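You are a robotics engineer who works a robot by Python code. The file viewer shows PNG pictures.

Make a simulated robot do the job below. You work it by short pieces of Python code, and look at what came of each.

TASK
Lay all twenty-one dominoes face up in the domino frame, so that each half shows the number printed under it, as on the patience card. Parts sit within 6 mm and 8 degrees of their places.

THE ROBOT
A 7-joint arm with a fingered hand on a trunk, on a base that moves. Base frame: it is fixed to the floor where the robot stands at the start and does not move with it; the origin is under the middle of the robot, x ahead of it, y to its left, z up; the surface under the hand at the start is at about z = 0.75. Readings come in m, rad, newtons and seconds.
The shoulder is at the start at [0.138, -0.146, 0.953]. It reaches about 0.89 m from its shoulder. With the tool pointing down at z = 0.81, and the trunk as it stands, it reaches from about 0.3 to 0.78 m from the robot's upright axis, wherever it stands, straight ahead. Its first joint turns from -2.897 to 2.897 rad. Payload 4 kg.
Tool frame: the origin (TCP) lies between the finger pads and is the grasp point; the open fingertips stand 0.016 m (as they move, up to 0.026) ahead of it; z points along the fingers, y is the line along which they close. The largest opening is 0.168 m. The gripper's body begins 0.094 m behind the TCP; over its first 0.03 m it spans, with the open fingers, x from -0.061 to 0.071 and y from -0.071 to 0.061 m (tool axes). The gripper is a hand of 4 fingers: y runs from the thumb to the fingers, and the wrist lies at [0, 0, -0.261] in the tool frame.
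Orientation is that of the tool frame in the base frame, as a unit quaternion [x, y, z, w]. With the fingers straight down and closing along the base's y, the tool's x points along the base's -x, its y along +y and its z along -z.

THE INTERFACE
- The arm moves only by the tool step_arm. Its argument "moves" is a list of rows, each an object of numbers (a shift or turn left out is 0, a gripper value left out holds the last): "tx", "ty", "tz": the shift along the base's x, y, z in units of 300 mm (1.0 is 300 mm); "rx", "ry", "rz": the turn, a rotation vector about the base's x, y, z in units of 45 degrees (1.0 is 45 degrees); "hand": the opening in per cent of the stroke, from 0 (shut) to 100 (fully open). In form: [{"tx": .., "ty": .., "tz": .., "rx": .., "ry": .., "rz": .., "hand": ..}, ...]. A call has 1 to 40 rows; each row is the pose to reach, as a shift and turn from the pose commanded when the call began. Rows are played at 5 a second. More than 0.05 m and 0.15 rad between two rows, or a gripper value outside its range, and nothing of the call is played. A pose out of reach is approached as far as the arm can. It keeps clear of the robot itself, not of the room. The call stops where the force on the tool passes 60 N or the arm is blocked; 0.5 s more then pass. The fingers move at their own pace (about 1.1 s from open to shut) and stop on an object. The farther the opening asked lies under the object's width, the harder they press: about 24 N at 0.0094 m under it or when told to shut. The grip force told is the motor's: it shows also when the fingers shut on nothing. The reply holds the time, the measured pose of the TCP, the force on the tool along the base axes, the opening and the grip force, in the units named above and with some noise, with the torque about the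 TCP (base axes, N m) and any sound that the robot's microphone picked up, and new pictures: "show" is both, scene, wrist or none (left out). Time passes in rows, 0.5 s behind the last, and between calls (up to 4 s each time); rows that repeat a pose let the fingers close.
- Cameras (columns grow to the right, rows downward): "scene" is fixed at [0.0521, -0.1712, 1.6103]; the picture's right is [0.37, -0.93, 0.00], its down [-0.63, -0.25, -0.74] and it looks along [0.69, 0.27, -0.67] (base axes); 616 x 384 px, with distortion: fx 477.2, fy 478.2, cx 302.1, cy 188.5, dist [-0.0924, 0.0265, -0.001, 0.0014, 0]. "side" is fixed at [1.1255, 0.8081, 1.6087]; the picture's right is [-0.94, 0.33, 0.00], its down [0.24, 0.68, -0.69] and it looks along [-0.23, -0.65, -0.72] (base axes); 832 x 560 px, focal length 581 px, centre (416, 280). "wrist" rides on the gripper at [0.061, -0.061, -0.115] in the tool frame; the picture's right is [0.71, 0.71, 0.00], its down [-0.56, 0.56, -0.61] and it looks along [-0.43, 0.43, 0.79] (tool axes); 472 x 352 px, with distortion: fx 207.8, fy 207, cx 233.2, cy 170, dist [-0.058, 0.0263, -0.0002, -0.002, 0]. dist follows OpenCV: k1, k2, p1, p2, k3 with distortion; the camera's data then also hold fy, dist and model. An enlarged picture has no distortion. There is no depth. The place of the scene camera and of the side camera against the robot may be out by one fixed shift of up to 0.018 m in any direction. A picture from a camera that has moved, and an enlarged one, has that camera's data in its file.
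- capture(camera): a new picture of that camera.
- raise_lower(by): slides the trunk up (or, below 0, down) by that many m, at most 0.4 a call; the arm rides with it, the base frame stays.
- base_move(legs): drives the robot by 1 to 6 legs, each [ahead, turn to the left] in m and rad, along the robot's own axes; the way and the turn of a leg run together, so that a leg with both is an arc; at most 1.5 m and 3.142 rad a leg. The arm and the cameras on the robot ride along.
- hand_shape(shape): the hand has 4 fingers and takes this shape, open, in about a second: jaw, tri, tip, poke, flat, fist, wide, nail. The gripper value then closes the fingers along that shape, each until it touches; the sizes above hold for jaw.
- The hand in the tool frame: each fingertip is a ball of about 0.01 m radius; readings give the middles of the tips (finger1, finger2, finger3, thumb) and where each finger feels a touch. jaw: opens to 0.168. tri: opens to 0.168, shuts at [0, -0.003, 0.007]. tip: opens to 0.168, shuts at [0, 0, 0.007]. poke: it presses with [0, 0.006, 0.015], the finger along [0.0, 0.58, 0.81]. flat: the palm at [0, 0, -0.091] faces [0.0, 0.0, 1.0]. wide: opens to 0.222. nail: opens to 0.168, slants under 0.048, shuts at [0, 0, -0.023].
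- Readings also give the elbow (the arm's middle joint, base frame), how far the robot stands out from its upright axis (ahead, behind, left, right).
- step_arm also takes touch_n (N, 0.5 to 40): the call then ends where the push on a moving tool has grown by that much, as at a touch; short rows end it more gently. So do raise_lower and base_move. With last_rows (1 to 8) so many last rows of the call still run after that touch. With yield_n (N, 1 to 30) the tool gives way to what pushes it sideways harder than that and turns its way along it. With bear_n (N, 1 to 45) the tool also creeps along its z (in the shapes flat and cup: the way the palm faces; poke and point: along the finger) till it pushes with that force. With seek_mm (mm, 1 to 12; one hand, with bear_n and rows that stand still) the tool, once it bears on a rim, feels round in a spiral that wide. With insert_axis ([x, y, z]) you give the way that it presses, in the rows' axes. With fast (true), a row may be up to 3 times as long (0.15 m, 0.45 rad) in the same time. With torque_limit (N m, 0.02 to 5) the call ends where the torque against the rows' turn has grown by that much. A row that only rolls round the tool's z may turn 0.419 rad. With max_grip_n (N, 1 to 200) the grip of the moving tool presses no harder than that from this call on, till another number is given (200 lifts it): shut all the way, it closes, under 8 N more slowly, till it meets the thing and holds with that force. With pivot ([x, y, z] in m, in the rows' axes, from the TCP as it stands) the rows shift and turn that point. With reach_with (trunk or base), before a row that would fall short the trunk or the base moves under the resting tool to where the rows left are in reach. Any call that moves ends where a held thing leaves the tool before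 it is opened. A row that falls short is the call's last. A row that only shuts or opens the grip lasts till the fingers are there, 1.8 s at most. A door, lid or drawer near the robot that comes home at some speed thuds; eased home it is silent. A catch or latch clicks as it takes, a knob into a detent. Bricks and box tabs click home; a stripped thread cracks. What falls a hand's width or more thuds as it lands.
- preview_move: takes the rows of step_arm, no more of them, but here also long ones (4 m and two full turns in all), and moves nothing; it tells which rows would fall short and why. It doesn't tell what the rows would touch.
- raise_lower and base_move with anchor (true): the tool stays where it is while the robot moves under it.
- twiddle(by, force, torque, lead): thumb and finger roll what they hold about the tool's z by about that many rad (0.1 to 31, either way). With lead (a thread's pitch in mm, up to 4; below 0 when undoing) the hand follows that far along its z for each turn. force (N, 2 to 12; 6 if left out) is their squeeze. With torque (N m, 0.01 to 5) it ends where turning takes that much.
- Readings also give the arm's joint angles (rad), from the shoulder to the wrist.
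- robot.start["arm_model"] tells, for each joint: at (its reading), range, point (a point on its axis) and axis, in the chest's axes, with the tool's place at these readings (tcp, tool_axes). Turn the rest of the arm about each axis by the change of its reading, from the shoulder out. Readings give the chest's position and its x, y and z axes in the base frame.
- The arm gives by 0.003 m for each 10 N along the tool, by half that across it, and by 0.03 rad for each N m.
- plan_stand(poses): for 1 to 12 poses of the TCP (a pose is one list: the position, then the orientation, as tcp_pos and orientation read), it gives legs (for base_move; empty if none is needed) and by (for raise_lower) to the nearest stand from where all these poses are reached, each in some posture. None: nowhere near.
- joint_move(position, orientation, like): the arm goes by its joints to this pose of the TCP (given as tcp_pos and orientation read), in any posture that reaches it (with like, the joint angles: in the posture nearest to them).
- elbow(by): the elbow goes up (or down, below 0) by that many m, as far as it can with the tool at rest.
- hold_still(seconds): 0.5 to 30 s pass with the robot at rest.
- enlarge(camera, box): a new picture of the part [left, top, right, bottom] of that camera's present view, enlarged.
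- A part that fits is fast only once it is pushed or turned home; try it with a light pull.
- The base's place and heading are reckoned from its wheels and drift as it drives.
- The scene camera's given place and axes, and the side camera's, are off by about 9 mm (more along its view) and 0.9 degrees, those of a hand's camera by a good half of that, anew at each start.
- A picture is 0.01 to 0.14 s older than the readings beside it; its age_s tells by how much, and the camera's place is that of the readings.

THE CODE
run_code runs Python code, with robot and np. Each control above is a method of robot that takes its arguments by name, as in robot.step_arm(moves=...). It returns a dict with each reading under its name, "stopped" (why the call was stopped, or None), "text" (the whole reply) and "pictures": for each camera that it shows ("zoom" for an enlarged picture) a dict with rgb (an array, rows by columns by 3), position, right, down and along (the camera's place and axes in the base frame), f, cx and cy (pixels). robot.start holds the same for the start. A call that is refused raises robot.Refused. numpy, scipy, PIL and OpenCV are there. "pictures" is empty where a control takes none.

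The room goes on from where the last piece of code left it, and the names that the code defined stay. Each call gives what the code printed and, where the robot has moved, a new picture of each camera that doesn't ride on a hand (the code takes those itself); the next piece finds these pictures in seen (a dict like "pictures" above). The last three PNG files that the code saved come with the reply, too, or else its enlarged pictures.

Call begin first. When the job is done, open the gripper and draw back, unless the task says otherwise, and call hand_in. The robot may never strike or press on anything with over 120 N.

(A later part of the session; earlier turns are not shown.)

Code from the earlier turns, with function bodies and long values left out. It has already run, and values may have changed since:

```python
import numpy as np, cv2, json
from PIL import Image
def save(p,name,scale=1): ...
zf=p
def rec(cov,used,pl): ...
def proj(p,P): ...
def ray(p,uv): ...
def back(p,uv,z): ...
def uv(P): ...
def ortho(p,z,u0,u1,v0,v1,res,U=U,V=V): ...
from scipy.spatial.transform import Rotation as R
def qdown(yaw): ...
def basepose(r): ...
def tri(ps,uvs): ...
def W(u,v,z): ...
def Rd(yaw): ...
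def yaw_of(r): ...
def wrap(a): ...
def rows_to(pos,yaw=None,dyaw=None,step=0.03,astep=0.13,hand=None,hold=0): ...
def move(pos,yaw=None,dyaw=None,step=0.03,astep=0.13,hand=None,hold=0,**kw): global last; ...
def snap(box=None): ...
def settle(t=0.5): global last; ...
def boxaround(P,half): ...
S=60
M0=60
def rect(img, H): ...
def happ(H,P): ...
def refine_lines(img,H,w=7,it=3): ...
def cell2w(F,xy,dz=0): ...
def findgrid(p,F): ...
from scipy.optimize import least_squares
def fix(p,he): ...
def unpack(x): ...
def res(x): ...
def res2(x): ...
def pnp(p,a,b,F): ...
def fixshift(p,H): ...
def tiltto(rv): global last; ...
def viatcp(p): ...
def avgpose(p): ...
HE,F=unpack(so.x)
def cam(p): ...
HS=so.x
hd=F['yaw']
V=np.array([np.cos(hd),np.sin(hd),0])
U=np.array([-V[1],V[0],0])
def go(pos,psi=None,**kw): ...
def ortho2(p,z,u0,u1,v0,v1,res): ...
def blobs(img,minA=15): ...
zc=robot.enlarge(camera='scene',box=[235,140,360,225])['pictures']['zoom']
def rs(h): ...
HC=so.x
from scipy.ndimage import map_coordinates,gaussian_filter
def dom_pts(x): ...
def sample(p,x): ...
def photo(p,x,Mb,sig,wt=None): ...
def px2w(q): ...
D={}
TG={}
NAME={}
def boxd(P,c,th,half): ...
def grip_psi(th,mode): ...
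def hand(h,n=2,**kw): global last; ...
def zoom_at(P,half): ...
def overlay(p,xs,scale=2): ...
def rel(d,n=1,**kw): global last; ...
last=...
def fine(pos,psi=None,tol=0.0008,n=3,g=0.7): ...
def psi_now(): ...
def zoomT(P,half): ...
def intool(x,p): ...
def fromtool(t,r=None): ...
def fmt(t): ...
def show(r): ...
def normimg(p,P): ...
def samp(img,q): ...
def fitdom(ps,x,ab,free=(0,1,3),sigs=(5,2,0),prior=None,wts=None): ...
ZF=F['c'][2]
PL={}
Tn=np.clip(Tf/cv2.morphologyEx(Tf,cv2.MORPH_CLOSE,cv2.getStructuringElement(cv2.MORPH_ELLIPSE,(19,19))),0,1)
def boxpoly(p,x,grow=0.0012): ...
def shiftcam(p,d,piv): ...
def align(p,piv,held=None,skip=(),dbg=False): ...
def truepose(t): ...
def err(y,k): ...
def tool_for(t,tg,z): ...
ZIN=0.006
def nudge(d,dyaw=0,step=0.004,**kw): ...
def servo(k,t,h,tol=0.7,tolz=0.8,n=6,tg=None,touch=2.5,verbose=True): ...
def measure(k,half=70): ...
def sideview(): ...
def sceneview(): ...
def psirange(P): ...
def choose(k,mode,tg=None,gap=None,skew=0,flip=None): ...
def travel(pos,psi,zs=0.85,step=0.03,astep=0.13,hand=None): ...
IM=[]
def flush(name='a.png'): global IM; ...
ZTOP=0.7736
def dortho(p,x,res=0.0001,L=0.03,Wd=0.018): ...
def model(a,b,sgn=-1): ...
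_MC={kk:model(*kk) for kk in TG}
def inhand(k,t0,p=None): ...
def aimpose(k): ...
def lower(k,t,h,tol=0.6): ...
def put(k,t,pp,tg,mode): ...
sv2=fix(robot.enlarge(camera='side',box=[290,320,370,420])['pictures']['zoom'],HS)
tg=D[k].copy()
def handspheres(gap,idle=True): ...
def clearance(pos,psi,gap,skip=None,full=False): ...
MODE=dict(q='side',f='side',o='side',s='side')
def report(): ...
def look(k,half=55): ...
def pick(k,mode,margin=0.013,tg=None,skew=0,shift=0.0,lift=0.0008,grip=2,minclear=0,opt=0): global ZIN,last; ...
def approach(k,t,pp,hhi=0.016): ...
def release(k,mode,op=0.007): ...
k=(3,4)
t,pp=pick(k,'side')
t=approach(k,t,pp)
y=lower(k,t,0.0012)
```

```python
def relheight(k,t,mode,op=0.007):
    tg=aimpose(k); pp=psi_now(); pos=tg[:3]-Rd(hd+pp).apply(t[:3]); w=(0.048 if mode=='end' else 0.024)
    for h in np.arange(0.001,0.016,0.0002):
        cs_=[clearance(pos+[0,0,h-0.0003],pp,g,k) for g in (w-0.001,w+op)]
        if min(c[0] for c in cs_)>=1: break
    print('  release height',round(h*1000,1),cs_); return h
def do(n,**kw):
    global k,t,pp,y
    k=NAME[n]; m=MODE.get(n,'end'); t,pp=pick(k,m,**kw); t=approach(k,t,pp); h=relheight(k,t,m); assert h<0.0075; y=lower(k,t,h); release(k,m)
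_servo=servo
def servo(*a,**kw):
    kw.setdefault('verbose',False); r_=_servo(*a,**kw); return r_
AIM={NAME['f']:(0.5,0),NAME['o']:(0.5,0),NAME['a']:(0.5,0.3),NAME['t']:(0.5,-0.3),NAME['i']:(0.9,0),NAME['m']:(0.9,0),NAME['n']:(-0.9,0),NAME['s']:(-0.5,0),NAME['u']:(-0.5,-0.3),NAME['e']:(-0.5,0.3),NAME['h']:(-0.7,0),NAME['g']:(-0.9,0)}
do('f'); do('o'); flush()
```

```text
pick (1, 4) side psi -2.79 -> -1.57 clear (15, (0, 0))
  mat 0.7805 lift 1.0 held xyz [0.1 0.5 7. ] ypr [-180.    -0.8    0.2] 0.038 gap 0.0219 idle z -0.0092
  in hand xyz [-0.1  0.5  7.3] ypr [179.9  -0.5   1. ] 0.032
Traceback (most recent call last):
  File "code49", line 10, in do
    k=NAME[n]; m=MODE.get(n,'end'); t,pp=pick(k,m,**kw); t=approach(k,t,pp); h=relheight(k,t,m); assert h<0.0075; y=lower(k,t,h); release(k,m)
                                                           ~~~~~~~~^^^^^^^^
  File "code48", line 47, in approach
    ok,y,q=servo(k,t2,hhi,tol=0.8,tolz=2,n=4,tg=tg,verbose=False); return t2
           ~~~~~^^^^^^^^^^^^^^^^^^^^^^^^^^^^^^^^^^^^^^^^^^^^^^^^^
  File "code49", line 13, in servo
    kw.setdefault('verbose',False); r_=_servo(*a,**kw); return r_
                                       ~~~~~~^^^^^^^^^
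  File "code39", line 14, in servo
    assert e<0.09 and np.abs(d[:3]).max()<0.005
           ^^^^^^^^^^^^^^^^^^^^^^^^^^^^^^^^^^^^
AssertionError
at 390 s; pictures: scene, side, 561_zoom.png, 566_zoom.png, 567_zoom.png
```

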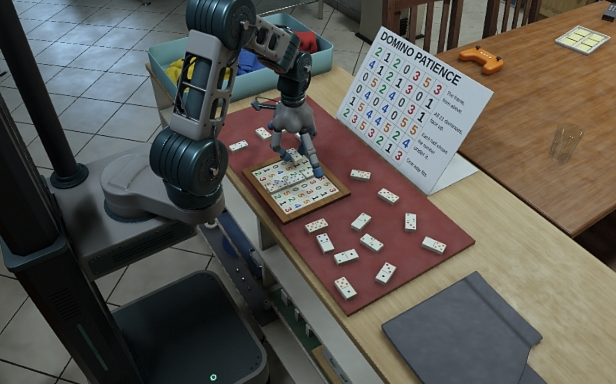

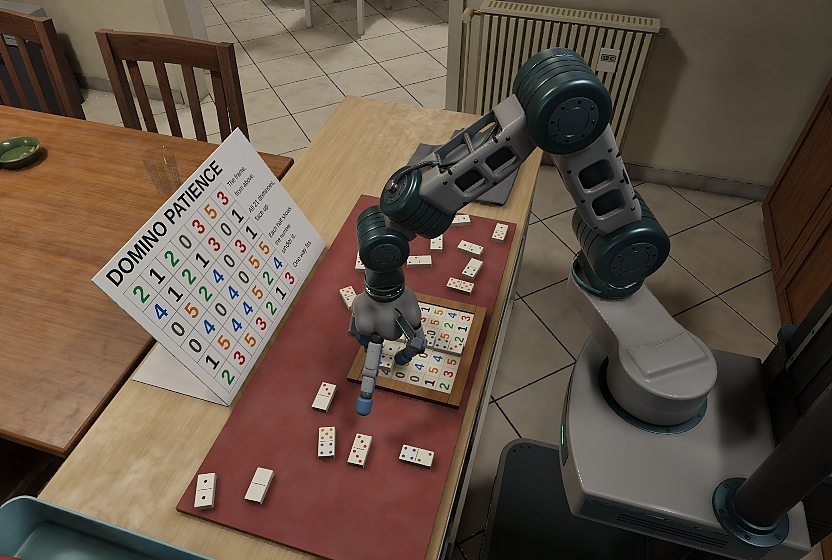

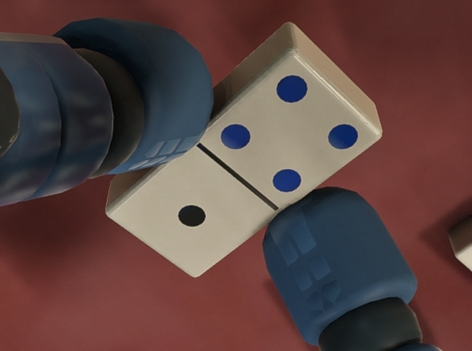

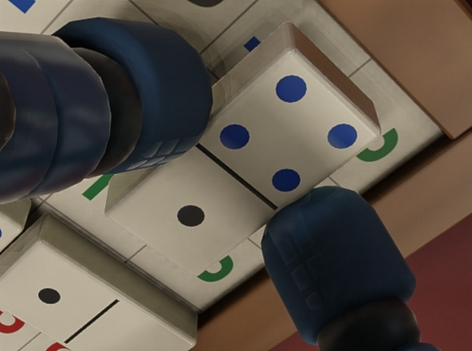

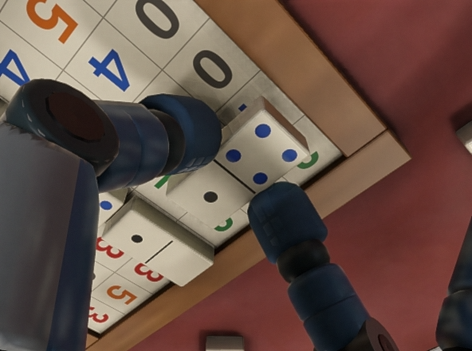

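```python
t,e,p=inhand(k,t)
y,d,e,n_,q=truepose(t); print(np.round(d*1000,1),e,n_)
def fingermask(p):
    hh,ww=np.asarray(p['rgb']).shape[:2]; m=np.zeros((hh,ww),np.uint8); ft=np.array(last['fingertips']); Rt=R.from_quat(p['q'])
    for i in (1,3):
        tip=ft[i]; s_=np.sign(tip[1]); kn=np.array([0,s_*(0.0575+(abs(tip[1])-0.0205)*0.5),-0.041]); ba=np.array([0,s_*0.045,-0.10])
        for a,b,rr in ((tip,kn,0.0135),(kn,ba,0.0165)):
            for f in np.linspace(0,1,14):
                P=p['tcp']+Rt.apply(a+(b-a)*f); sp=np.random.RandomState(0).randn(80,3); sp=P+sp/np.linalg.norm(sp,axis=1)[:,None]*rr
                if ((sp-p['position'])@p['along']).min()<0.004: continue
                cv2.fillConvexPoly(m,cv2.convexHull(np.int32(np.clip(proj(p,sp),-3000,3000))),1)
    return m
def align(p,piv,held=None,skip=()):
    global DBG
    n,bg=normimg(p,piv+[0,0,0.015]); hh,ww=n.shape[:2]
    good=((bg[...,2]<bg[...,0]*0.97)&(bg[...,1]>0.78*bg[...,0])&(bg[...,1]>50)).astype(np.uint8); good=cv2.erode(good,np.ones((7,7),np.uint8)); good[:3]=0;good[-3:]=0;good[:,:3]=0;good[:,-3:]=0
    good[fingermask(p)>0]=0
    if held is not None: cv2.fillConvexPoly(good,boxpoly(p,held,0.002),0)
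    gf=good.copy()
    for kk,x in PL.items(): cv2.fillConvexPoly(gf,boxpoly(p,x,0.003),0)
    def vis(P,m):
        q=np.round(proj(p,P)).astype(int); ok=(q[:,0]>=0)&(q[:,0]<ww)&(q[:,1]>=0)&(q[:,1]<hh); o=np.zeros(len(P),bool); o[ok]=m[q[ok,1],q[ok,0]]>0; return o
    yy,xx=np.mgrid[M0+8:M0+6*S-8:2,M0+8:M0+7*S-8:2]; Pf=cell2w(F,np.c_[(xx.ravel()-M0)/S,(yy.ravel()-M0)/S]); of=vis(Pf,gf)
    d=np.zeros(6); sc_=np.array([1e-3]*3+[.01]*3); pr=np.array([.003,.003,.002,.003,.003,.01]); pxmm=p['f']/((piv-p['position'])@p['along'])/1000
    for sg in (1.5,0.6,0.3):
        nb=cv2.GaussianBlur(n,(0,0),max(0.3,sg*pxmm*0.8)); Ps=[Pf[of]]; Vs=[cv2.GaussianBlur(Tn,(0,0),sg*S/26.1)[yy.ravel(),xx.ravel()][of]]
        for kk,x in PL.items():
            if kk in skip: continue
            P=dom_pts(x)[::2,::2].reshape(-1,3); o=vis(P,good); Ps.append(P[o]); Vs.append(gaussian_filter(_MC[kk],(np.hypot(sg/.4,.6),np.hypot(sg/.4,.6),0))[::2,::2].reshape(-1,3)[o])
        P=np.vstack(Ps); Vv=np.vstack(Vs)
        def f(y):
            dd=(y-10)*sc_; return np.r_[(samp(nb,proj(shiftcam(p,dd,piv),P))-Vv).ravel(),np.repeat(dd/pr*0.03,100)]
        so=least_squares(f,d/sc_+10,diff_step=0.005,loss='soft_l1',f_scale=0.1,max_nfev=15,xtol=1e-4); d=(so.x-10)*sc_
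    q=shiftcam(p,d,piv); DBG=np.asarray(p['rgb']).astype(np.uint8)//3; qq=np.clip(np.round(proj(q,P)).astype(int),0,[ww-1,hh-1]); DBG[qq[:,1],qq[:,0]]=np.clip(np.abs(so.fun[:-600]).reshape(-1,3).mean(1)[:,None]*[900,-400,0]+[0,160,0],0,255)
    return q,d,np.sqrt((so.fun[:-600]**2).mean()),len(P)
y,d,e,n_,q=truepose(t); print(np.round(d*1000,1),e,n_,err(y,k))
Image.fromarray(np.hstack([overlay(q,[(y,(0,255,0))]+[(x,(255,0,0)) for x in PL.values()],2),cv2.resize(DBG,None,fx=2,fy=2)])).save('a.png')
```

```text
[-0.2  0.   1.2  0.3 -2.4 -1.3] 0.05529703465968901 7198
[-0.2  0.   1.3  0.4 -2.4 -1.4] 0.04266046428924135 5889 (array([  0.11510341,   0.81537977, -19.1432825 ]), np.float64(0.0666283654403343))
at 390 s; pictures: a.png
```

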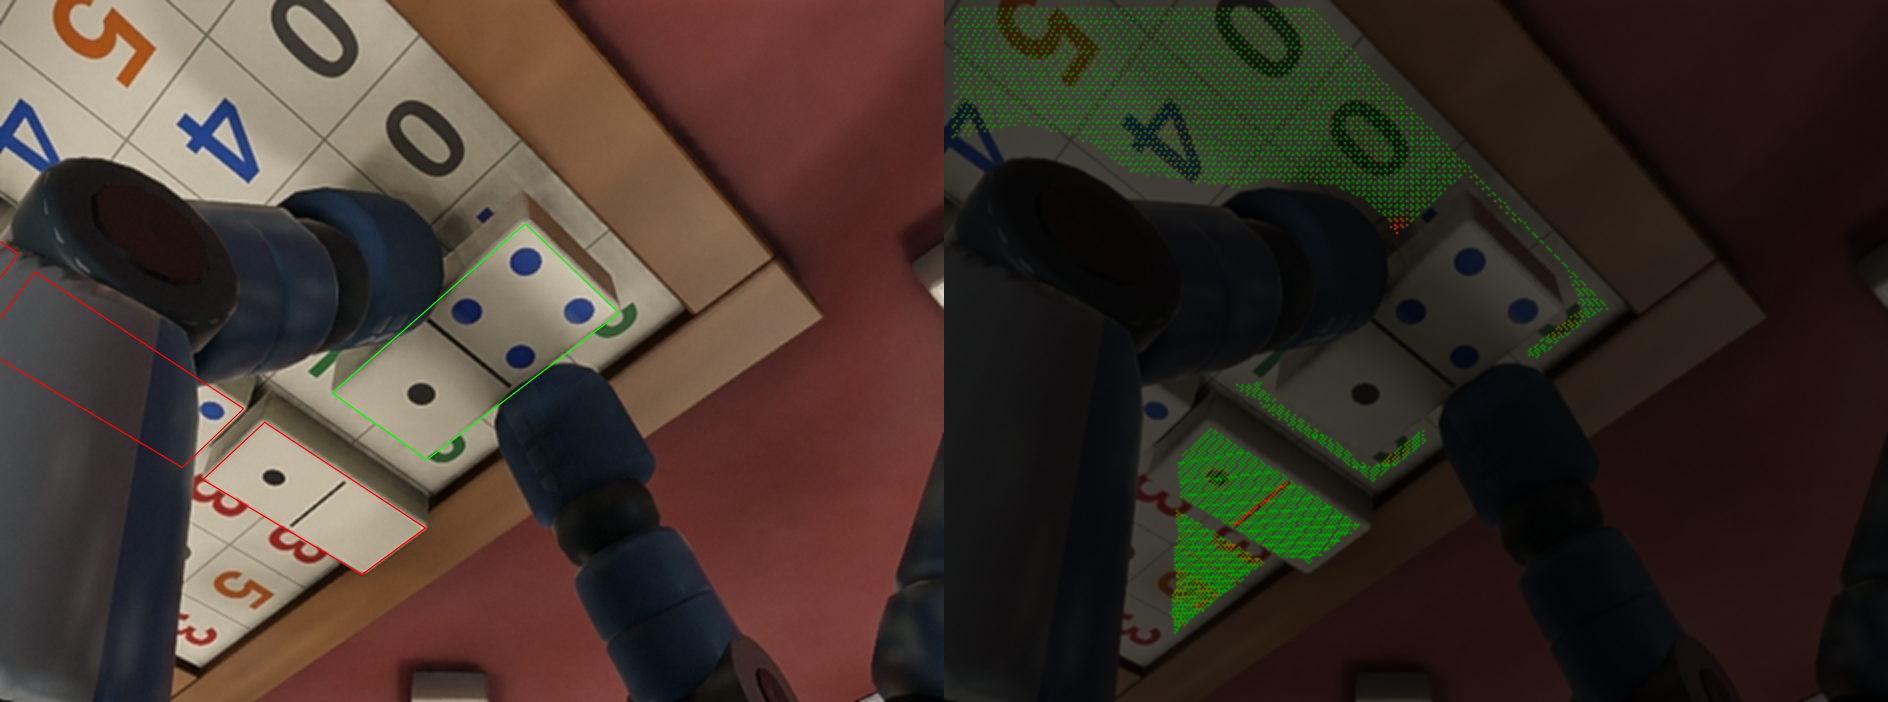

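```python
def truepose(t):
    x=fromtool(t); p=zoomT(x[:3],100); q,d,e,n=align(p,x[:3],held=x)
    y=x.copy(); y[:3]+=d[:3]; y[3]+=d[5]; return y,d,e,n,q
def servo(k,t,h,tol=0.7,tolz=0.8,n=6,tg=None,touch=2.5,verbose=False):
    tg=TG[k] if tg is None else tg
    for i in range(n+1):
        y,d,e,npt,q=truepose(t); ee=tg-y; ee[2]+=h; ea=wrap(ee[3])
        msg=f'  servo h={h*1000:.1f} it{i} {np.round(uv(ee[:3]*1000)[0],1)} {np.degrees(ea):.1f}deg fit {e:.3f} n {npt} corr {np.round(d[:3]*1000,1)}'
        if verbose: print(msg)
        if not(e<0.11 and np.abs(d[:3]).max()<0.005 and npt>800):
            print(msg); IM.append(overlay(q,[(y,(0,255,0))],1)); IM.append(DBG); flush(); raise RuntimeError('align')
        ok=np.abs(uv(ee[:3]*1000)[0][:2]).max()<tol and abs(ee[2])*1000<tolz and abs(ea)<0.015
        if ok or i==n: break
        g=1 if i==0 else 0.75
        dd=ee[:3].copy(); dd[:2]*=g
        if abs(dd[2])<0.003: dd[2]*=g
        nudge(dd,ea*g,step=0.003,touch_n=touch); settle()
    if h<0.015 and not verbose: print(msg)
    return ok,y,q
def lower(k,t,h,tol=0.65):
    tg=aimpose(k)
    ok,y,q=servo(k,t,max(h,0.003),tol=tol,tolz=0.8,n=9,tg=tg)
    t2,e,p=inhand(k,t)
    if np.abs(t2[:2]-t[:2]).max()>0.0008 or np.abs(wrap(t2[3:]-t[3:])).max()>0.04 or not ok:
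        print(fmt(t),fmt(t2)); IM.append(overlay(q,[(y,(0,255,0)),(tg,(255,255,0))],1)); flush(); raise RuntimeError('domino shifted in the hand or no convergence')
    if h<0.003:
        ok,y,q=servo(k,t,h,tol=0.8,tolz=0.9,n=4,tg=tg,touch=2)
    IM.append(overlay(q,[(y,(0,255,0)),(tg,(255,255,0))],1)); return y
servo(k,t,0.016,tol=0.8,tolz=2,tg=aimpose(k)); h=relheight(k,t,'side'); y=lower(k,t,h); release(k,'side')
do('o'); flush()
```

```text
release height 1.0 [(2, 'floor'), (2, 'floor')]
  servo h=3.0 it1 [ 0.1 -0.1  0.7] 0.1deg fit 0.046 n 6491 corr [-0.7  0.5  1.7]
  servo h=1.0 it1 [ 0.3 -0.1 -0.1] 0.1deg fit 0.044 n 6598 corr [-0.2 -0.2  0.3]
PLACED (1, 4) off target (u,v mm) [ 0.3 -0.1] deg 0.0 fit 0.04 free dz/tilt -0.5 [ 0.3 -0.1]
pick (1, 5) side psi -4.76 -> -1.57 clear (9, (0, 4))
  mat 0.7806 lift -0.4 held xyz [-0.1  0.3  6.9] ypr [ 0.2  0.2 -0.5] 0.043 gap 0.0224 idle z -0.008
  in hand xyz [0.2 0.1 6.3] ypr [ 0.3  0.4 -0.5] 0.038
  release height 1.0 [(1, 'floor'), (1, 'floor')]
  servo h=3.0 it2 [0.6 0.2 0. ] 0.3deg fit 0.073 n 12907 corr [-0.9 -1.7  0.9]
  servo h=1.0 it1 [-0.6 -0.7  0.3] -0.2deg fit 0.072 n 12644 corr [-0.6 -1.2  0.8]
PLACED (1, 5) off target (u,v mm) [0.9 0.7] deg 0.0 fit 0.038 free dz/tilt -0.6 [-0.3 -0.1]
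at 445 s; pictures: scene, side, a.png
```

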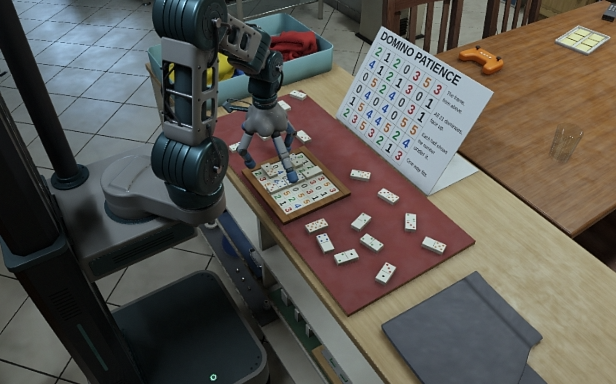

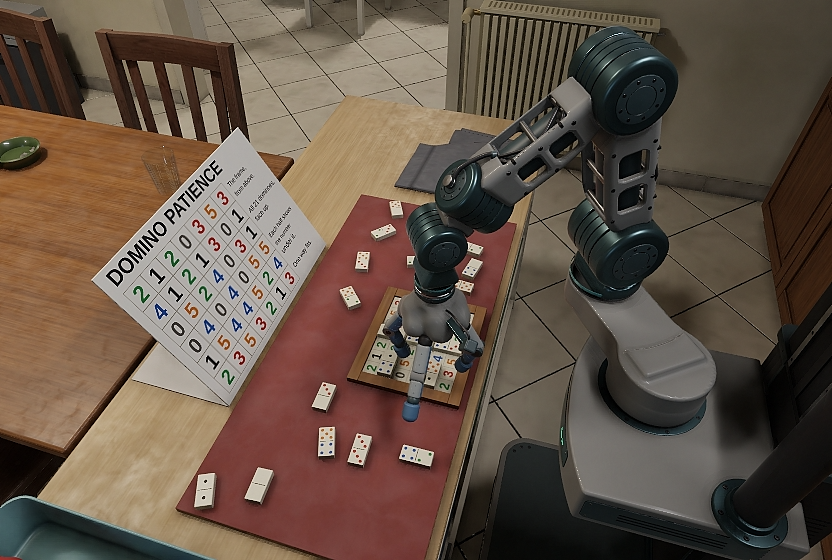

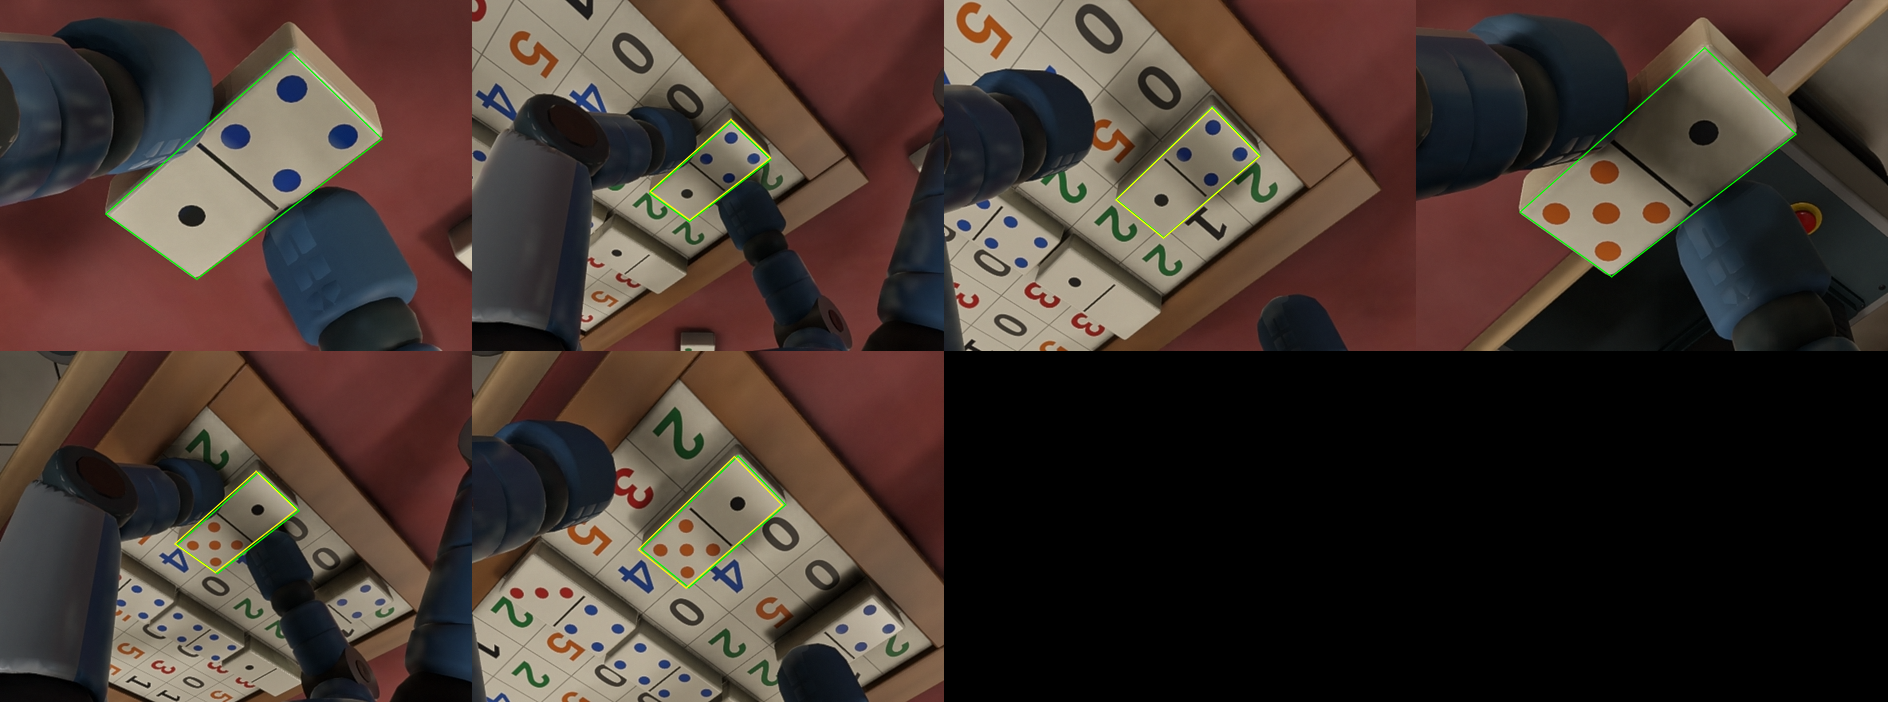

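```python
def travel(pos,psi,zs=0.85,step=0.03,astep=0.13,hand=None):
    p0=np.array(last['tcp_pos'])
    if p0[2]<zs-0.01: go([p0[0],p0[1],zs],step=min(step,0.02))
    a=uv(p0)[0]; b=uv(np.array(pos))[0]
    if a[1]>0.72 or a[0]>0.97: go(W(min(a[0],0.97),min(a[1],0.72),zs),step=step,hand=hand)
    if b[1]>0.72 or b[0]>0.97:
        go(W(min(b[0],0.97),min(b[1],0.72),zs),psi,step=step,astep=astep,hand=hand); go([pos[0],pos[1],zs],psi,step=step)
    else: go([pos[0],pos[1],zs],psi,step=step,astep=astep,hand=hand)
    assert np.linalg.norm(np.array(last['tcp_pos'])[:2]-pos[:2])<0.008 and abs(psi_now()-psi)<0.05, last['text']
do('s'); do('g'); flush()
```

```text
pick (2, 4) side psi 0.02 -> -1.57 clear (9, (4, 5))
  mat 0.7797 lift 1.8 held xyz [-1.1 -0.7  7.9] ypr [-0.  -0.   1.5] 0.034 gap 0.0232 idle z -0.0069
  in hand xyz [-0.9 -0.8  7.6] ypr [0.  0.5 1.3] 0.03
  release height 1.0 [(2, 'floor'), (2, 'floor')]
  servo h=3.0 it2 [-0.5 -0.2  0.3] -0.3deg fit 0.064 n 11371 corr [-0.5 -1.1  0.5]
  servo h=1.0 it1 [0.2 0.1 0.1] -0.0deg fit 0.071 n 11165 corr [-1.7 -1.   0.8]
PLACED (2, 4) off target (u,v mm) [-0.4 -0.3] deg -0.2 fit 0.033 free dz/tilt -0.6 [-0.1  0. ]
pick (0, 3) end psi 0.02 -> -1.57 clear (10, (4, 5))
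  mat 0.7795 lift 0.0 held xyz [-1.  -0.   7.1] ypr [-90.1   0.8  -0.1] 0.035 gap 0.0471 idle z -0.0058
  in hand xyz [-0.8 -0.3  6.6] ypr [-90.4   0.3   0.1] 0.039
  release height 1.0 [(1, 'floor'), (1, 'floor')]
  servo h=3.0 it2 [-0.4  0.6 -0. ] 0.3deg fit 0.045 n 10050 corr [-0.1 -0.1  0.2]
  servo h=1.0 it3 [-0.3 -0.   0.3] 0.3deg fit 0.045 n 9923 corr [-0.1 -0.1  1.1]
PLACED (0, 3) off target (u,v mm) [-0.8  0.1] deg -0.1 fit 0.034 free dz/tilt -0.4 [ 0.1 -0.9]
at 522 s; pictures: scene, side, a.png
```

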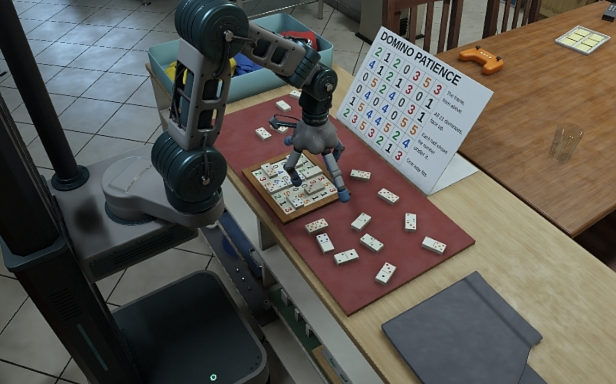

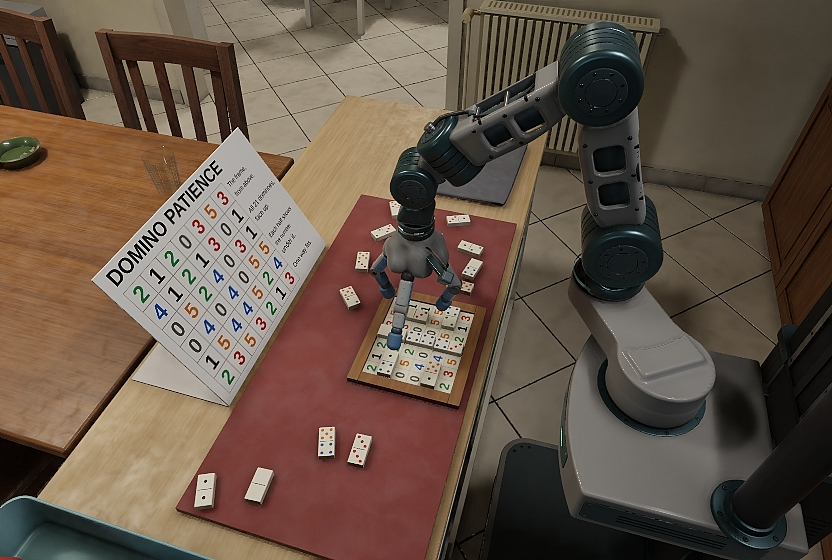

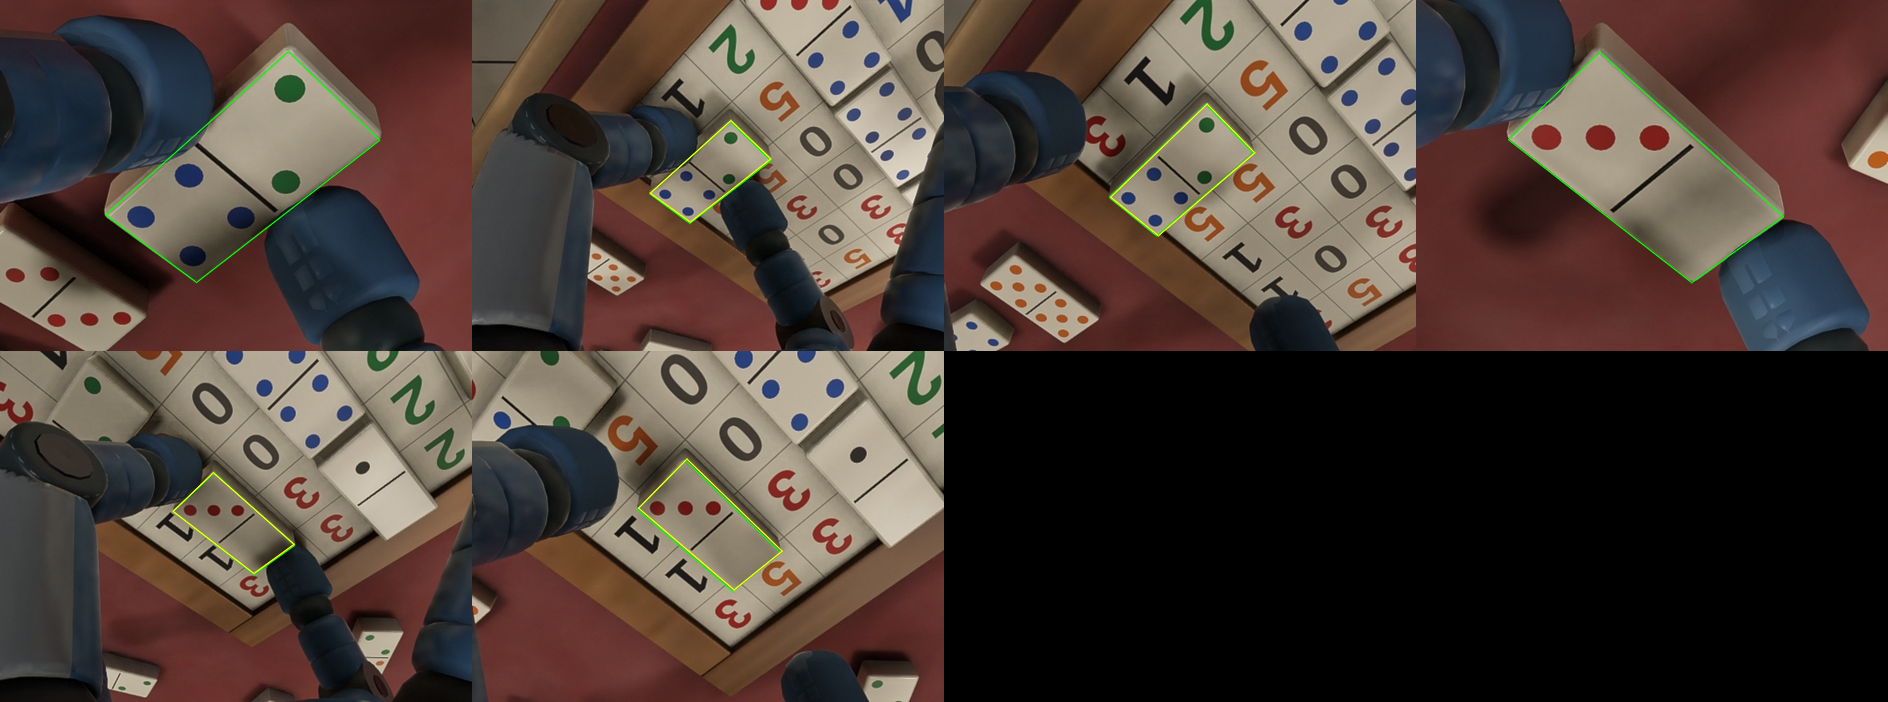

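```python
ZFs=fix(zf,HS); ZCs=fix(zc,HC); cu,cv0=uv(F['c'])[0][:2]; cu=F['c']@U; cv0=F['c']@V
def prof(p,z,axis,sgn):
    d=np.arange(0.080 if axis==0 else 0.067,0.118 if axis==0 else 0.105,0.0001); o=np.linspace(-0.06,0.06,121)
    A_,B_=(U,V) if axis==0 else (V,U)
    P=F['c']*[1,1,0]+[0,0,z]+sgn*d[:,None,None]*A_+o[None,:,None]*B_
    I=np.median(samp(np.asarray(p['rgb']).astype(np.float32),proj(p,P)),axis=1); g=np.abs(np.gradient(gaussian_filter(I.mean(1),1.5)))
    pk=[i for i in range(2,len(g)-2) if g[i]>g[i-1] and g[i]>=g[i+1] and g[i]>1.5]
    return [(round(d[i]*1000,1),int(g[i])) for i in pk]
for axis in (0,1):
    for sgn in (1,-1):
        for z in (0,0.004):
            print('uv'[axis],sgn,z,'side',prof(ZFs,ZF+z,axis,sgn),'scene',prof(ZCs,ZF+z,axis,sgn))
```

```text
u 1 0 side [(np.float64(89.2), 1), (np.float64(90.0), 16), (np.float64(90.8), 1), (np.float64(109.6), 7), (np.float64(112.7), 1)] scene [(np.float64(91.4), 9), (np.float64(95.6), 3)]
u 1 0.004 side [(np.float64(91.8), 1), (np.float64(92.6), 16), (np.float64(93.3), 2), (np.float64(112.1), 7), (np.float64(115.2), 1)] scene [(np.float64(87.2), 9), (np.float64(91.4), 3)]
u -1 0 side [(np.float64(80.6), 8), (np.float64(91.6), 15), (np.float64(95.4), 6), (np.float64(114.8), 3)] scene [(np.float64(80.7), 8), (np.float64(89.3), 10), (np.float64(108.9), 5), (np.float64(112.1), 1), (np.float64(113.1), 2)]
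u -1 0.004 side [(np.float64(88.2), 15), (np.float64(91.9), 6), (np.float64(111.3), 3)] scene [(np.float64(80.4), 2), (np.float64(82.9), 4), (np.float64(84.1), 7), (np.float64(92.7), 10), (np.float64(112.3), 5), (np.float64(115.3), 1), (np.float64(116.3), 2)]
v 1 0 side [(np.float64(76.3), 1), (np.float64(78.3), 12), (np.float64(80.3), 5), (np.float64(99.8), 7), (np.float64(101.9), 1)] scene [(np.float64(76.6), 2), (np.float64(78.4), 9), (np.float64(81.6), 4), (np.float64(101.0), 2)]
v 1 0.004 side [(np.float64(75.1), 1), (np.float64(77.1), 12), (np.float64(79.0), 5), (np.float64(98.5), 7), (np.float64(100.6), 1)] scene [(np.float64(73.9), 2), (np.float64(75.8), 9), (np.float64(79.0), 3), (np.float64(98.2), 1)]
v -1 0 side [(np.float64(78.4), 16), (np.float64(79.1), 5), (np.float64(98.4), 4), (np.float64(99.6), 2)] scene [(np.float64(77.6), 10), (np.float64(97.0), 3)]
v -1 0.004 side [(np.float64(78.9), 17), (np.float64(79.5), 5), (np.float64(98.8), 4), (np.float64(100.0), 2)] scene [(np.float64(79.4), 10), (np.float64(98.8), 3)]
at 522 s; pictures: none, as the robot has not moved
```

```python
HL,HW=0.0246,0.01225
def corners(x):
    Rm=R.from_euler('z',x[3]).as_matrix(); P=x[:3]+np.array([[-1,-1],[1,-1],[1,1],[-1,1]])*[HL,HW]@Rm[:,:2].T-F['c']
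    return np.c_[P@U,P@V]*1000
def slack(k):
    c=corners(TG[k]); lo,hi=c.min(0),c.max(0); sl=np.array([[-92.1-lo[0],92.1-hi[0]],[-79.1-lo[1],79.1-hi[1]]])
    for kk,x in PL.items():
        if kk==k: continue
        c2=corners(x); l2,h2=c2.min(0),c2.max(0)
        for a in (0,1):
            b=1-a
            if min(hi[b],h2[b])-max(lo[b],l2[b])>3:
                if l2[a]>lo[a]: sl[a,1]=min(sl[a,1],l2[a]-hi[a])
                else: sl[a,0]=max(sl[a,0],h2[a]-lo[a])
    return sl
PREF={NAME['a']:(0.4,0.3),NAME['t']:(0.4,-0.3),NAME['i']:(0.8,0),NAME['m']:(0.8,0),NAME['n']:(-0.8,0),NAME['u']:(-0.4,-0.3),NAME['e']:(-0.4,0.3),NAME['h']:(-0.4,0),NAME['b']:(0,0.6),NAME['d']:(0,0.6),NAME['p']:(0,-0.6),NAME['r']:(0,-0.6)}
def setaim(k,keep=1.4):
    sl=slack(k); pr=PREF.get(k,(0,0)); a=[]
    for i in (0,1):
        m=min(keep,(sl[i,1]-sl[i,0])/2); a.append(float(np.clip(pr[i],sl[i,0]+m,sl[i,1]-m+1e-9)))
    AIM[k]=tuple(a); print('  slack',np.round(sl,1).tolist(),'aim',np.round(a,1))
def do(n,**kw):
    global k,t,pp,y
    k=NAME[n]; m=MODE.get(n,'end'); t,pp=pick(k,m,**kw); setaim(k); t=approach(k,t,pp); h=relheight(k,t,m); assert h<0.0075; y=lower(k,t,h); release(k,m)
k=(1,1); print(choose(k,'end',gap=0.061))
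o=choose(k,'end',gap=0.061)[0]
for z in (0.85,0.778): print(robot.preview_move(moves=rows_to(np.r_[D[k][:2],z],dyaw=o[1]-psi_now()))['text'])
```

```text
[(np.float64(-1.1511791873697421), np.float64(-2.7118704257208366), np.float64(-1.5707963267948966), 3.141592653589793, (16, (0, 0))), (np.float64(-1.0930688936814852), np.float64(0.42972222786895653), np.float64(-1.5707963267948966), 0, (16, (0, 0)))]
every row is in reach
fingertips at the last pose, as now bent (base frame): [[1.394, 0.34, 0.862], [1.263, 0.319, 0.842], [1.151, 0.39, 0.863], [1.282, 0.411, 0.843]]
every row is in reach
fingertips at the last pose, as now bent (base frame): [[1.394, 0.34, 0.79], [1.263, 0.319, 0.77], [1.151, 0.39, 0.791], [1.282, 0.411, 0.771]]
at 522 s; pictures: scene, side
```

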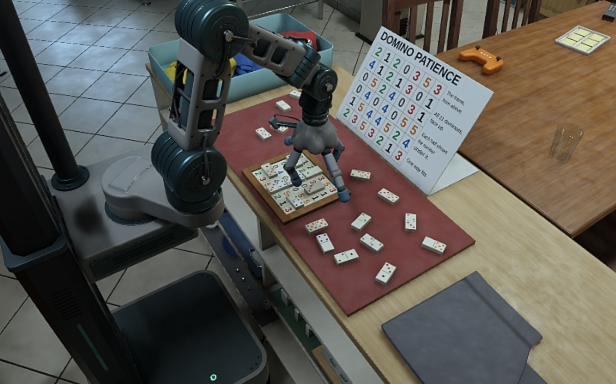

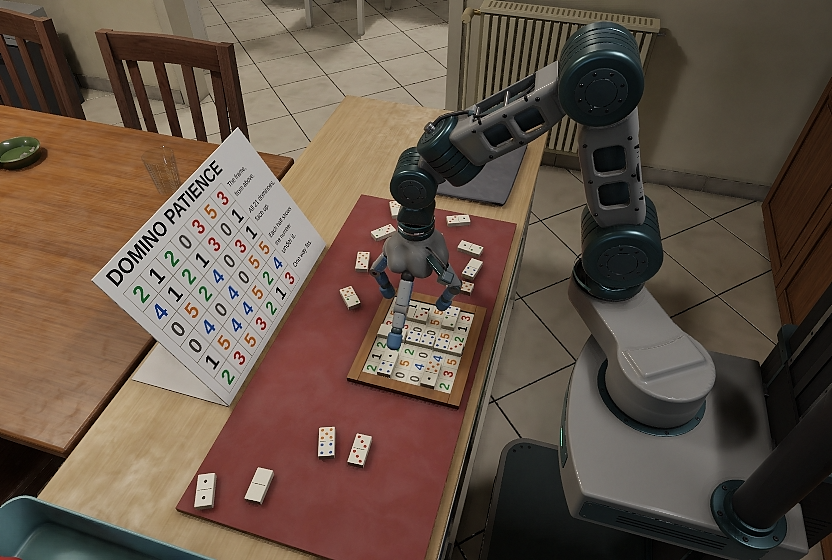

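```python
do('h',opt=1); flush()
```

```text
pick (1, 1) end psi 0.43 -> -1.57 clear (16, (0, 0))
  mat 0.7807 lift 1.1 held xyz [-0.  -0.8  7.5] ypr [-90.2  -0.    0.3] 0.025 gap 0.0468 idle z -0.006
  slack [[-1.5, 0.8], [-28.6, 28.4]] aim [-0.3  0. ]
  in hand xyz [ 0.1 -1.1  6.9] ypr [-90.5  -0.8   0.7] 0.044
  release height 1.0 [(1, 'floor'), (1, 'floor')]
  servo h=3.0 it2 [ 0.2 -0.1  0.4] 0.2deg fit 0.046 n 8231 corr [ 0.1 -0.9  0.1]
  servo h=1.0 it1 [ 0.3 -0.1 -0.5] -0.3deg fit 0.050 n 8203 corr [-1.  -0.2 -0.5]
PLACED (1, 1) off target (u,v mm) [-0.9  0.3] deg 0.5 fit 0.031 free dz/tilt -1.0 [ 0.9 -0.6]
at 563 s; pictures: scene, side, a.png
```

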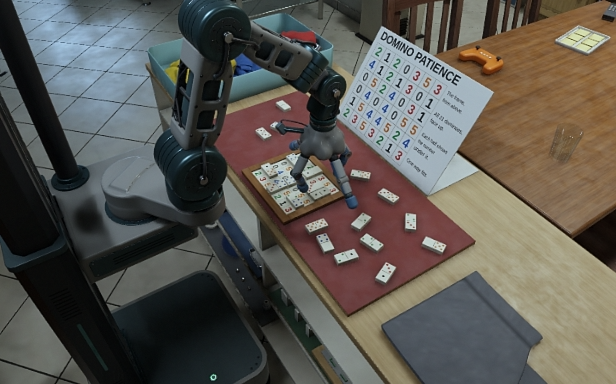

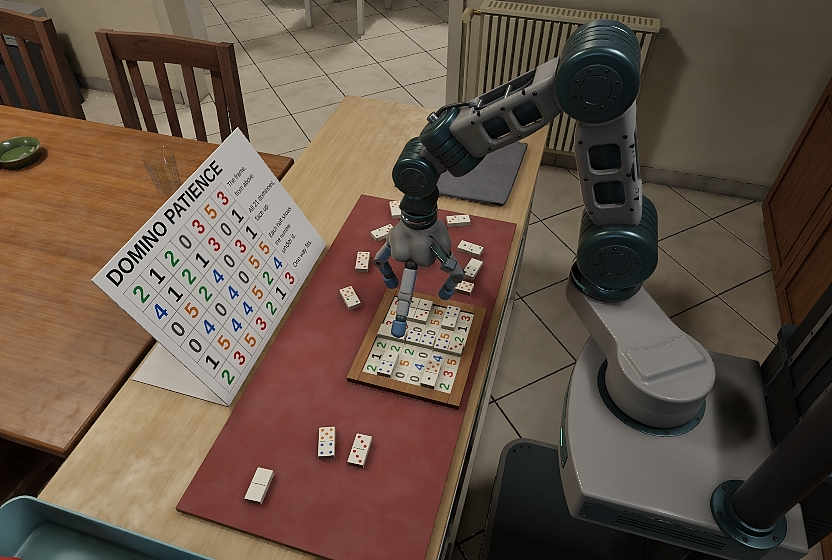

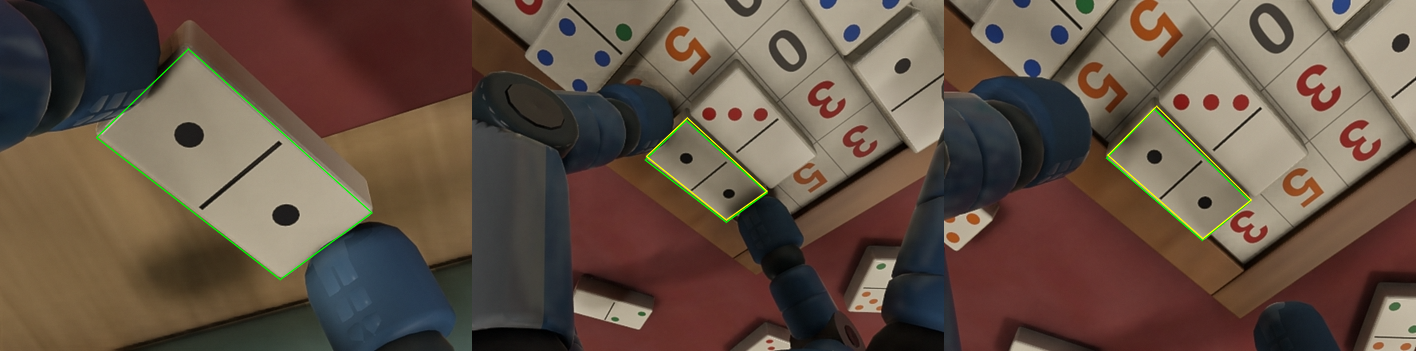

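```python
report()
do('a',lift=0.0015); do('n',lift=0.0015); flush()
```

```text
a (1, 2) end [((5, 5), 3), ((2, 2), 8), ((0, 4), 18)]
b (2, 2) end [((0, 2), 0), ((2, 3), 6), ((1, 2), 17)]
d (3, 3) end [((4, 5), 29), ('rim', 53), ((0, 0), 55)]
e (3, 5) end [('card', -7), ((0, 2), 3), ((2, 5), 20)]
i (0, 5) end [((2, 3), 11), ((1, 3), 38), ((2, 2), 68)]
j (0, 2) end [((1, 1), -7), ('rim', 1), ('floor', 5)]
l (0, 0) end [('tub', 45), ((3, 3), 54), ((4, 5), 61)]
m (0, 4) end [((5, 5), -8), ((1, 2), -7), ((2, 2), 13)]
n (5, 5) end [((2, 4), -6), ((1, 2), 3), ('floor', 5)]
p (4, 5) end [((3, 3), 21), ((0, 0), 30), ('rim', 60)]
r (2, 5) end [('rim', 20), ('floor', 22), ((0, 2), 25)]
t (2, 3) end [((0, 2), 3), ((0, 5), 21), ((3, 5), 31)]
u (1, 3) end [((0, 4), 7), ((1, 2), 8), ((2, 2), 32)]
pick (1, 2) end psi -1.75 -> -3.14 clear (3, (5, 5))
  mat 0.7794 lift 2.0 held xyz [ 0.  -0.4  7.8] ypr [-89.9  -0.2   0.2] 0.04 gap 0.0466 idle z -0.0074
  slack [[-28.5, 2.2], [-1.7, 1.5]] aim [0.4 0.1]
  in hand xyz [ 0.2 -0.5  7.7] ypr [-90.   -0.2   0.4] 0.052
  release height 4.6 [(1, 'rim'), (1, 'rim')]
  servo h=4.6 it1 [-0.2 -0.2 -0.6] 0.1deg fit 0.073 n 13369 corr [-1.2 -1.7  0.5]
PLACED (1, 2) off target (u,v mm) [1.7 0.3] deg 0.0 fit 0.032 free dz/tilt -0.4 [ 0.1 -0.4]
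pick (5, 5) end psi -1.65 -> -3.14 clear (-6, (2, 4))
Traceback (most recent call last):
  File "code56", line 3, in <module>
    do('a',lift=0.0015); do('n',lift=0.0015); flush()
                         ~~^^^^^^^^^^^^^^^^^
  File "code54", line 25, in do
    k=NAME[n]; m=MODE.get(n,'end'); t,pp=pick(k,m,**kw); setaim(k); t=approach(k,t,pp); h=relheight(k,t,m); assert h<0.0075; y=lower(k,t,h); release(k,m)
                                         ~~~~^^^^^^^^^^
  File "code48", line 12, in pick
    assert c[0]>=minclear
           ^^^^^^^^^^^^^^
AssertionError
at 599 s; pictures: scene, side, 856_zoom.png, 857_zoom.png, 864_zoom.png
```

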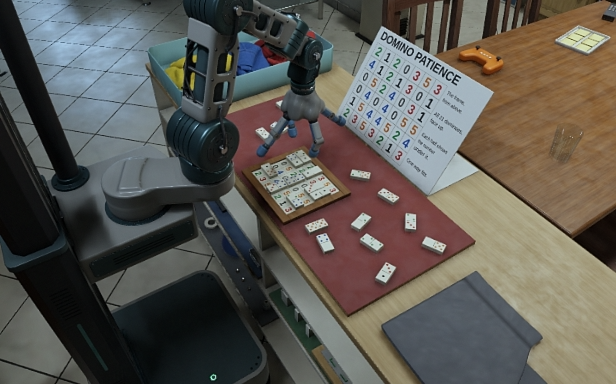

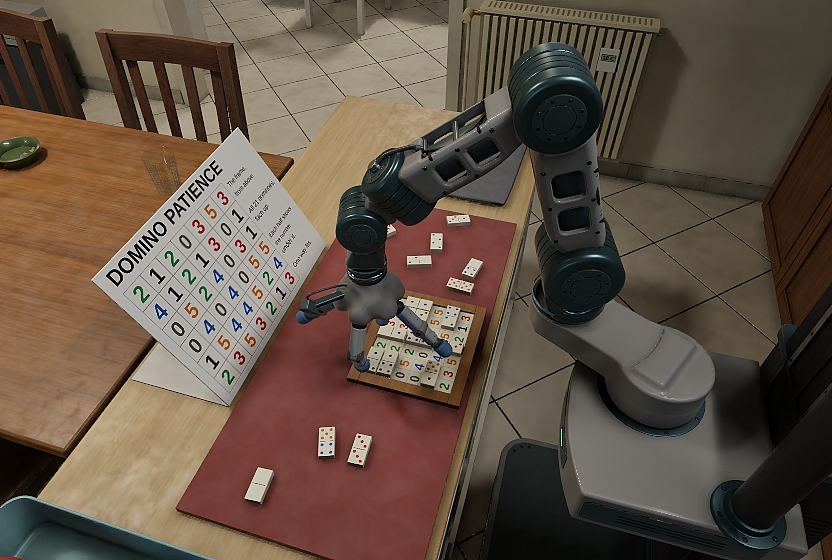

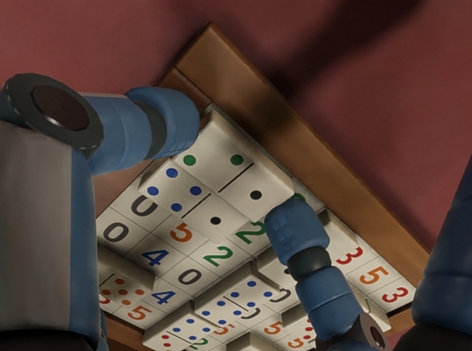

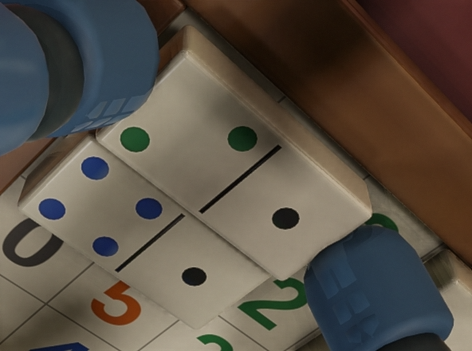

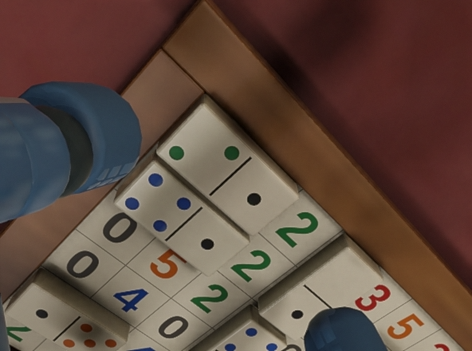

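```python
flush()
def endclear(k): x=D[k]; return clearance(np.r_[x[:2],0.780],grip_psi(x[3],'end'),0.061,k)[0]
def findspot(k):
    x0_=D[k].copy(); best=[]; base={kk:endclear(kk) for kk in D if kk!=k}
    for u in np.arange(0.37,1.0,0.03):
        for v in np.arange(0.52,0.77,0.03):
            P=W(u,v,ZTOP)
            if abs(u-0.693)<0.16 and v<0.73: continue
            if min(np.linalg.norm(P-D[kk][:3]) for kk in D if kk!=k)<0.07: continue
            for dth in (0,0.4,-0.4,0.8,-0.8):
                th=x0_[3]+dth; pos=np.r_[P[:2],0.780]
                c=min(clearance(pos,grip_psi(th,'side'),0.037,k)[0],clearance(pos,grip_psi(th,'end'),0.061,k)[0])
                if c>=8: best.append((np.linalg.norm(P-x0_[:3])+abs(dth)*0.05-min(c,15)*0.003,np.r_[P,th,0,0],c))
    best.sort(key=lambda b:b[0])
    try:
        for s_,x,c in best:
            D[k]=x
            if all(endclear(kk)>=min(base[kk],6) for kk in base): return x,c
    finally: D[k]=x0_
def relocate(k_,**kw):
    global k,t,pp
    k=k_; tg,c=findspot(k); print('relocate',k,'to',uv(tg[:3]),round(np.degrees(wrap(tg[3]-hd))),c)
    t,pp=pick(k,'side',tg=tg,**kw); put(k,t,pp,tg,'side')
for kk in [(0,4),(5,5),(0,2),(3,5)]: x=D[kk]; print(kk,clearance(np.r_[x[:2],0.780],grip_psi(x[3],'side'),0.037,kk,True))
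do('u',lift=0.0015); do('i',lift=0.0015); flush()
```

```text
(0, 4) [((2, 4), -3), ('rim', 1), ('floor', 5)]
(5, 5) [((0, 4), -8), ('rim', 0), ('floor', 3)]
(0, 2) [((3, 5), 3), ((0, 4), 4), ((2, 2), 14)]
(3, 5) [((2, 5), 3), ((2, 3), 22), ('rim', 33)]
pick (1, 3) end psi -1.16 -> -3.14 clear (7, (0, 4))
  mat 0.779 lift 1.8 held xyz [0.3 1.5 8.2] ypr [89.9 -0.1 -0.1] 0.063 gap 0.0456 idle z -0.0071
  slack [[-2.2, 28.8], [-1.5, 1.3]] aim [-0.4 -0.1]
  in hand xyz [0.6 1.2 7.7] ypr [89.8  0.2 -0. ] 0.045
  release height 4.6 [(1, 'rim'), (1, 'rim')]
  servo h=4.6 it2 [ 0.2 -0.1 -0.8] 0.3deg fit 0.048 n 6199 corr [-0.1 -2.1 -0.1]
PLACED (1, 3) off target (u,v mm) [-1.5 -0.5] deg -0.0 fit 0.032 free dz/tilt -0.9 [-0.6  0.6]
pick (0, 5) end psi -2.69 -> -3.14 clear (11, (2, 3))
  mat 0.7793 lift 0.2 held xyz [0.6 1.  6.2] ypr [89.9  0.3 -0.5] 0.039 gap 0.0473 idle z -0.0057
  slack [[-29.0, 2.2], [-27.0, 1.5]] aim [0.8 0. ]
  in hand xyz [0.8 0.6 5.7] ypr [90.7  0.7  1. ] 0.069
  release height 6.6 [(1, 'rim'), (1, 'rim')]
  servo h=6.6 it1 [ 0.  -0.2 -0.7] 0.2deg fit 0.056 n 15098 corr [-0.6 -0.3  0.3]
PLACED (0, 5) off target (u,v mm) [0.3 0.4] deg -0.2 fit 0.042 free dz/tilt -0.3 [-0.3  0.2]
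at 677 s; pictures: scene, side, a.png
```

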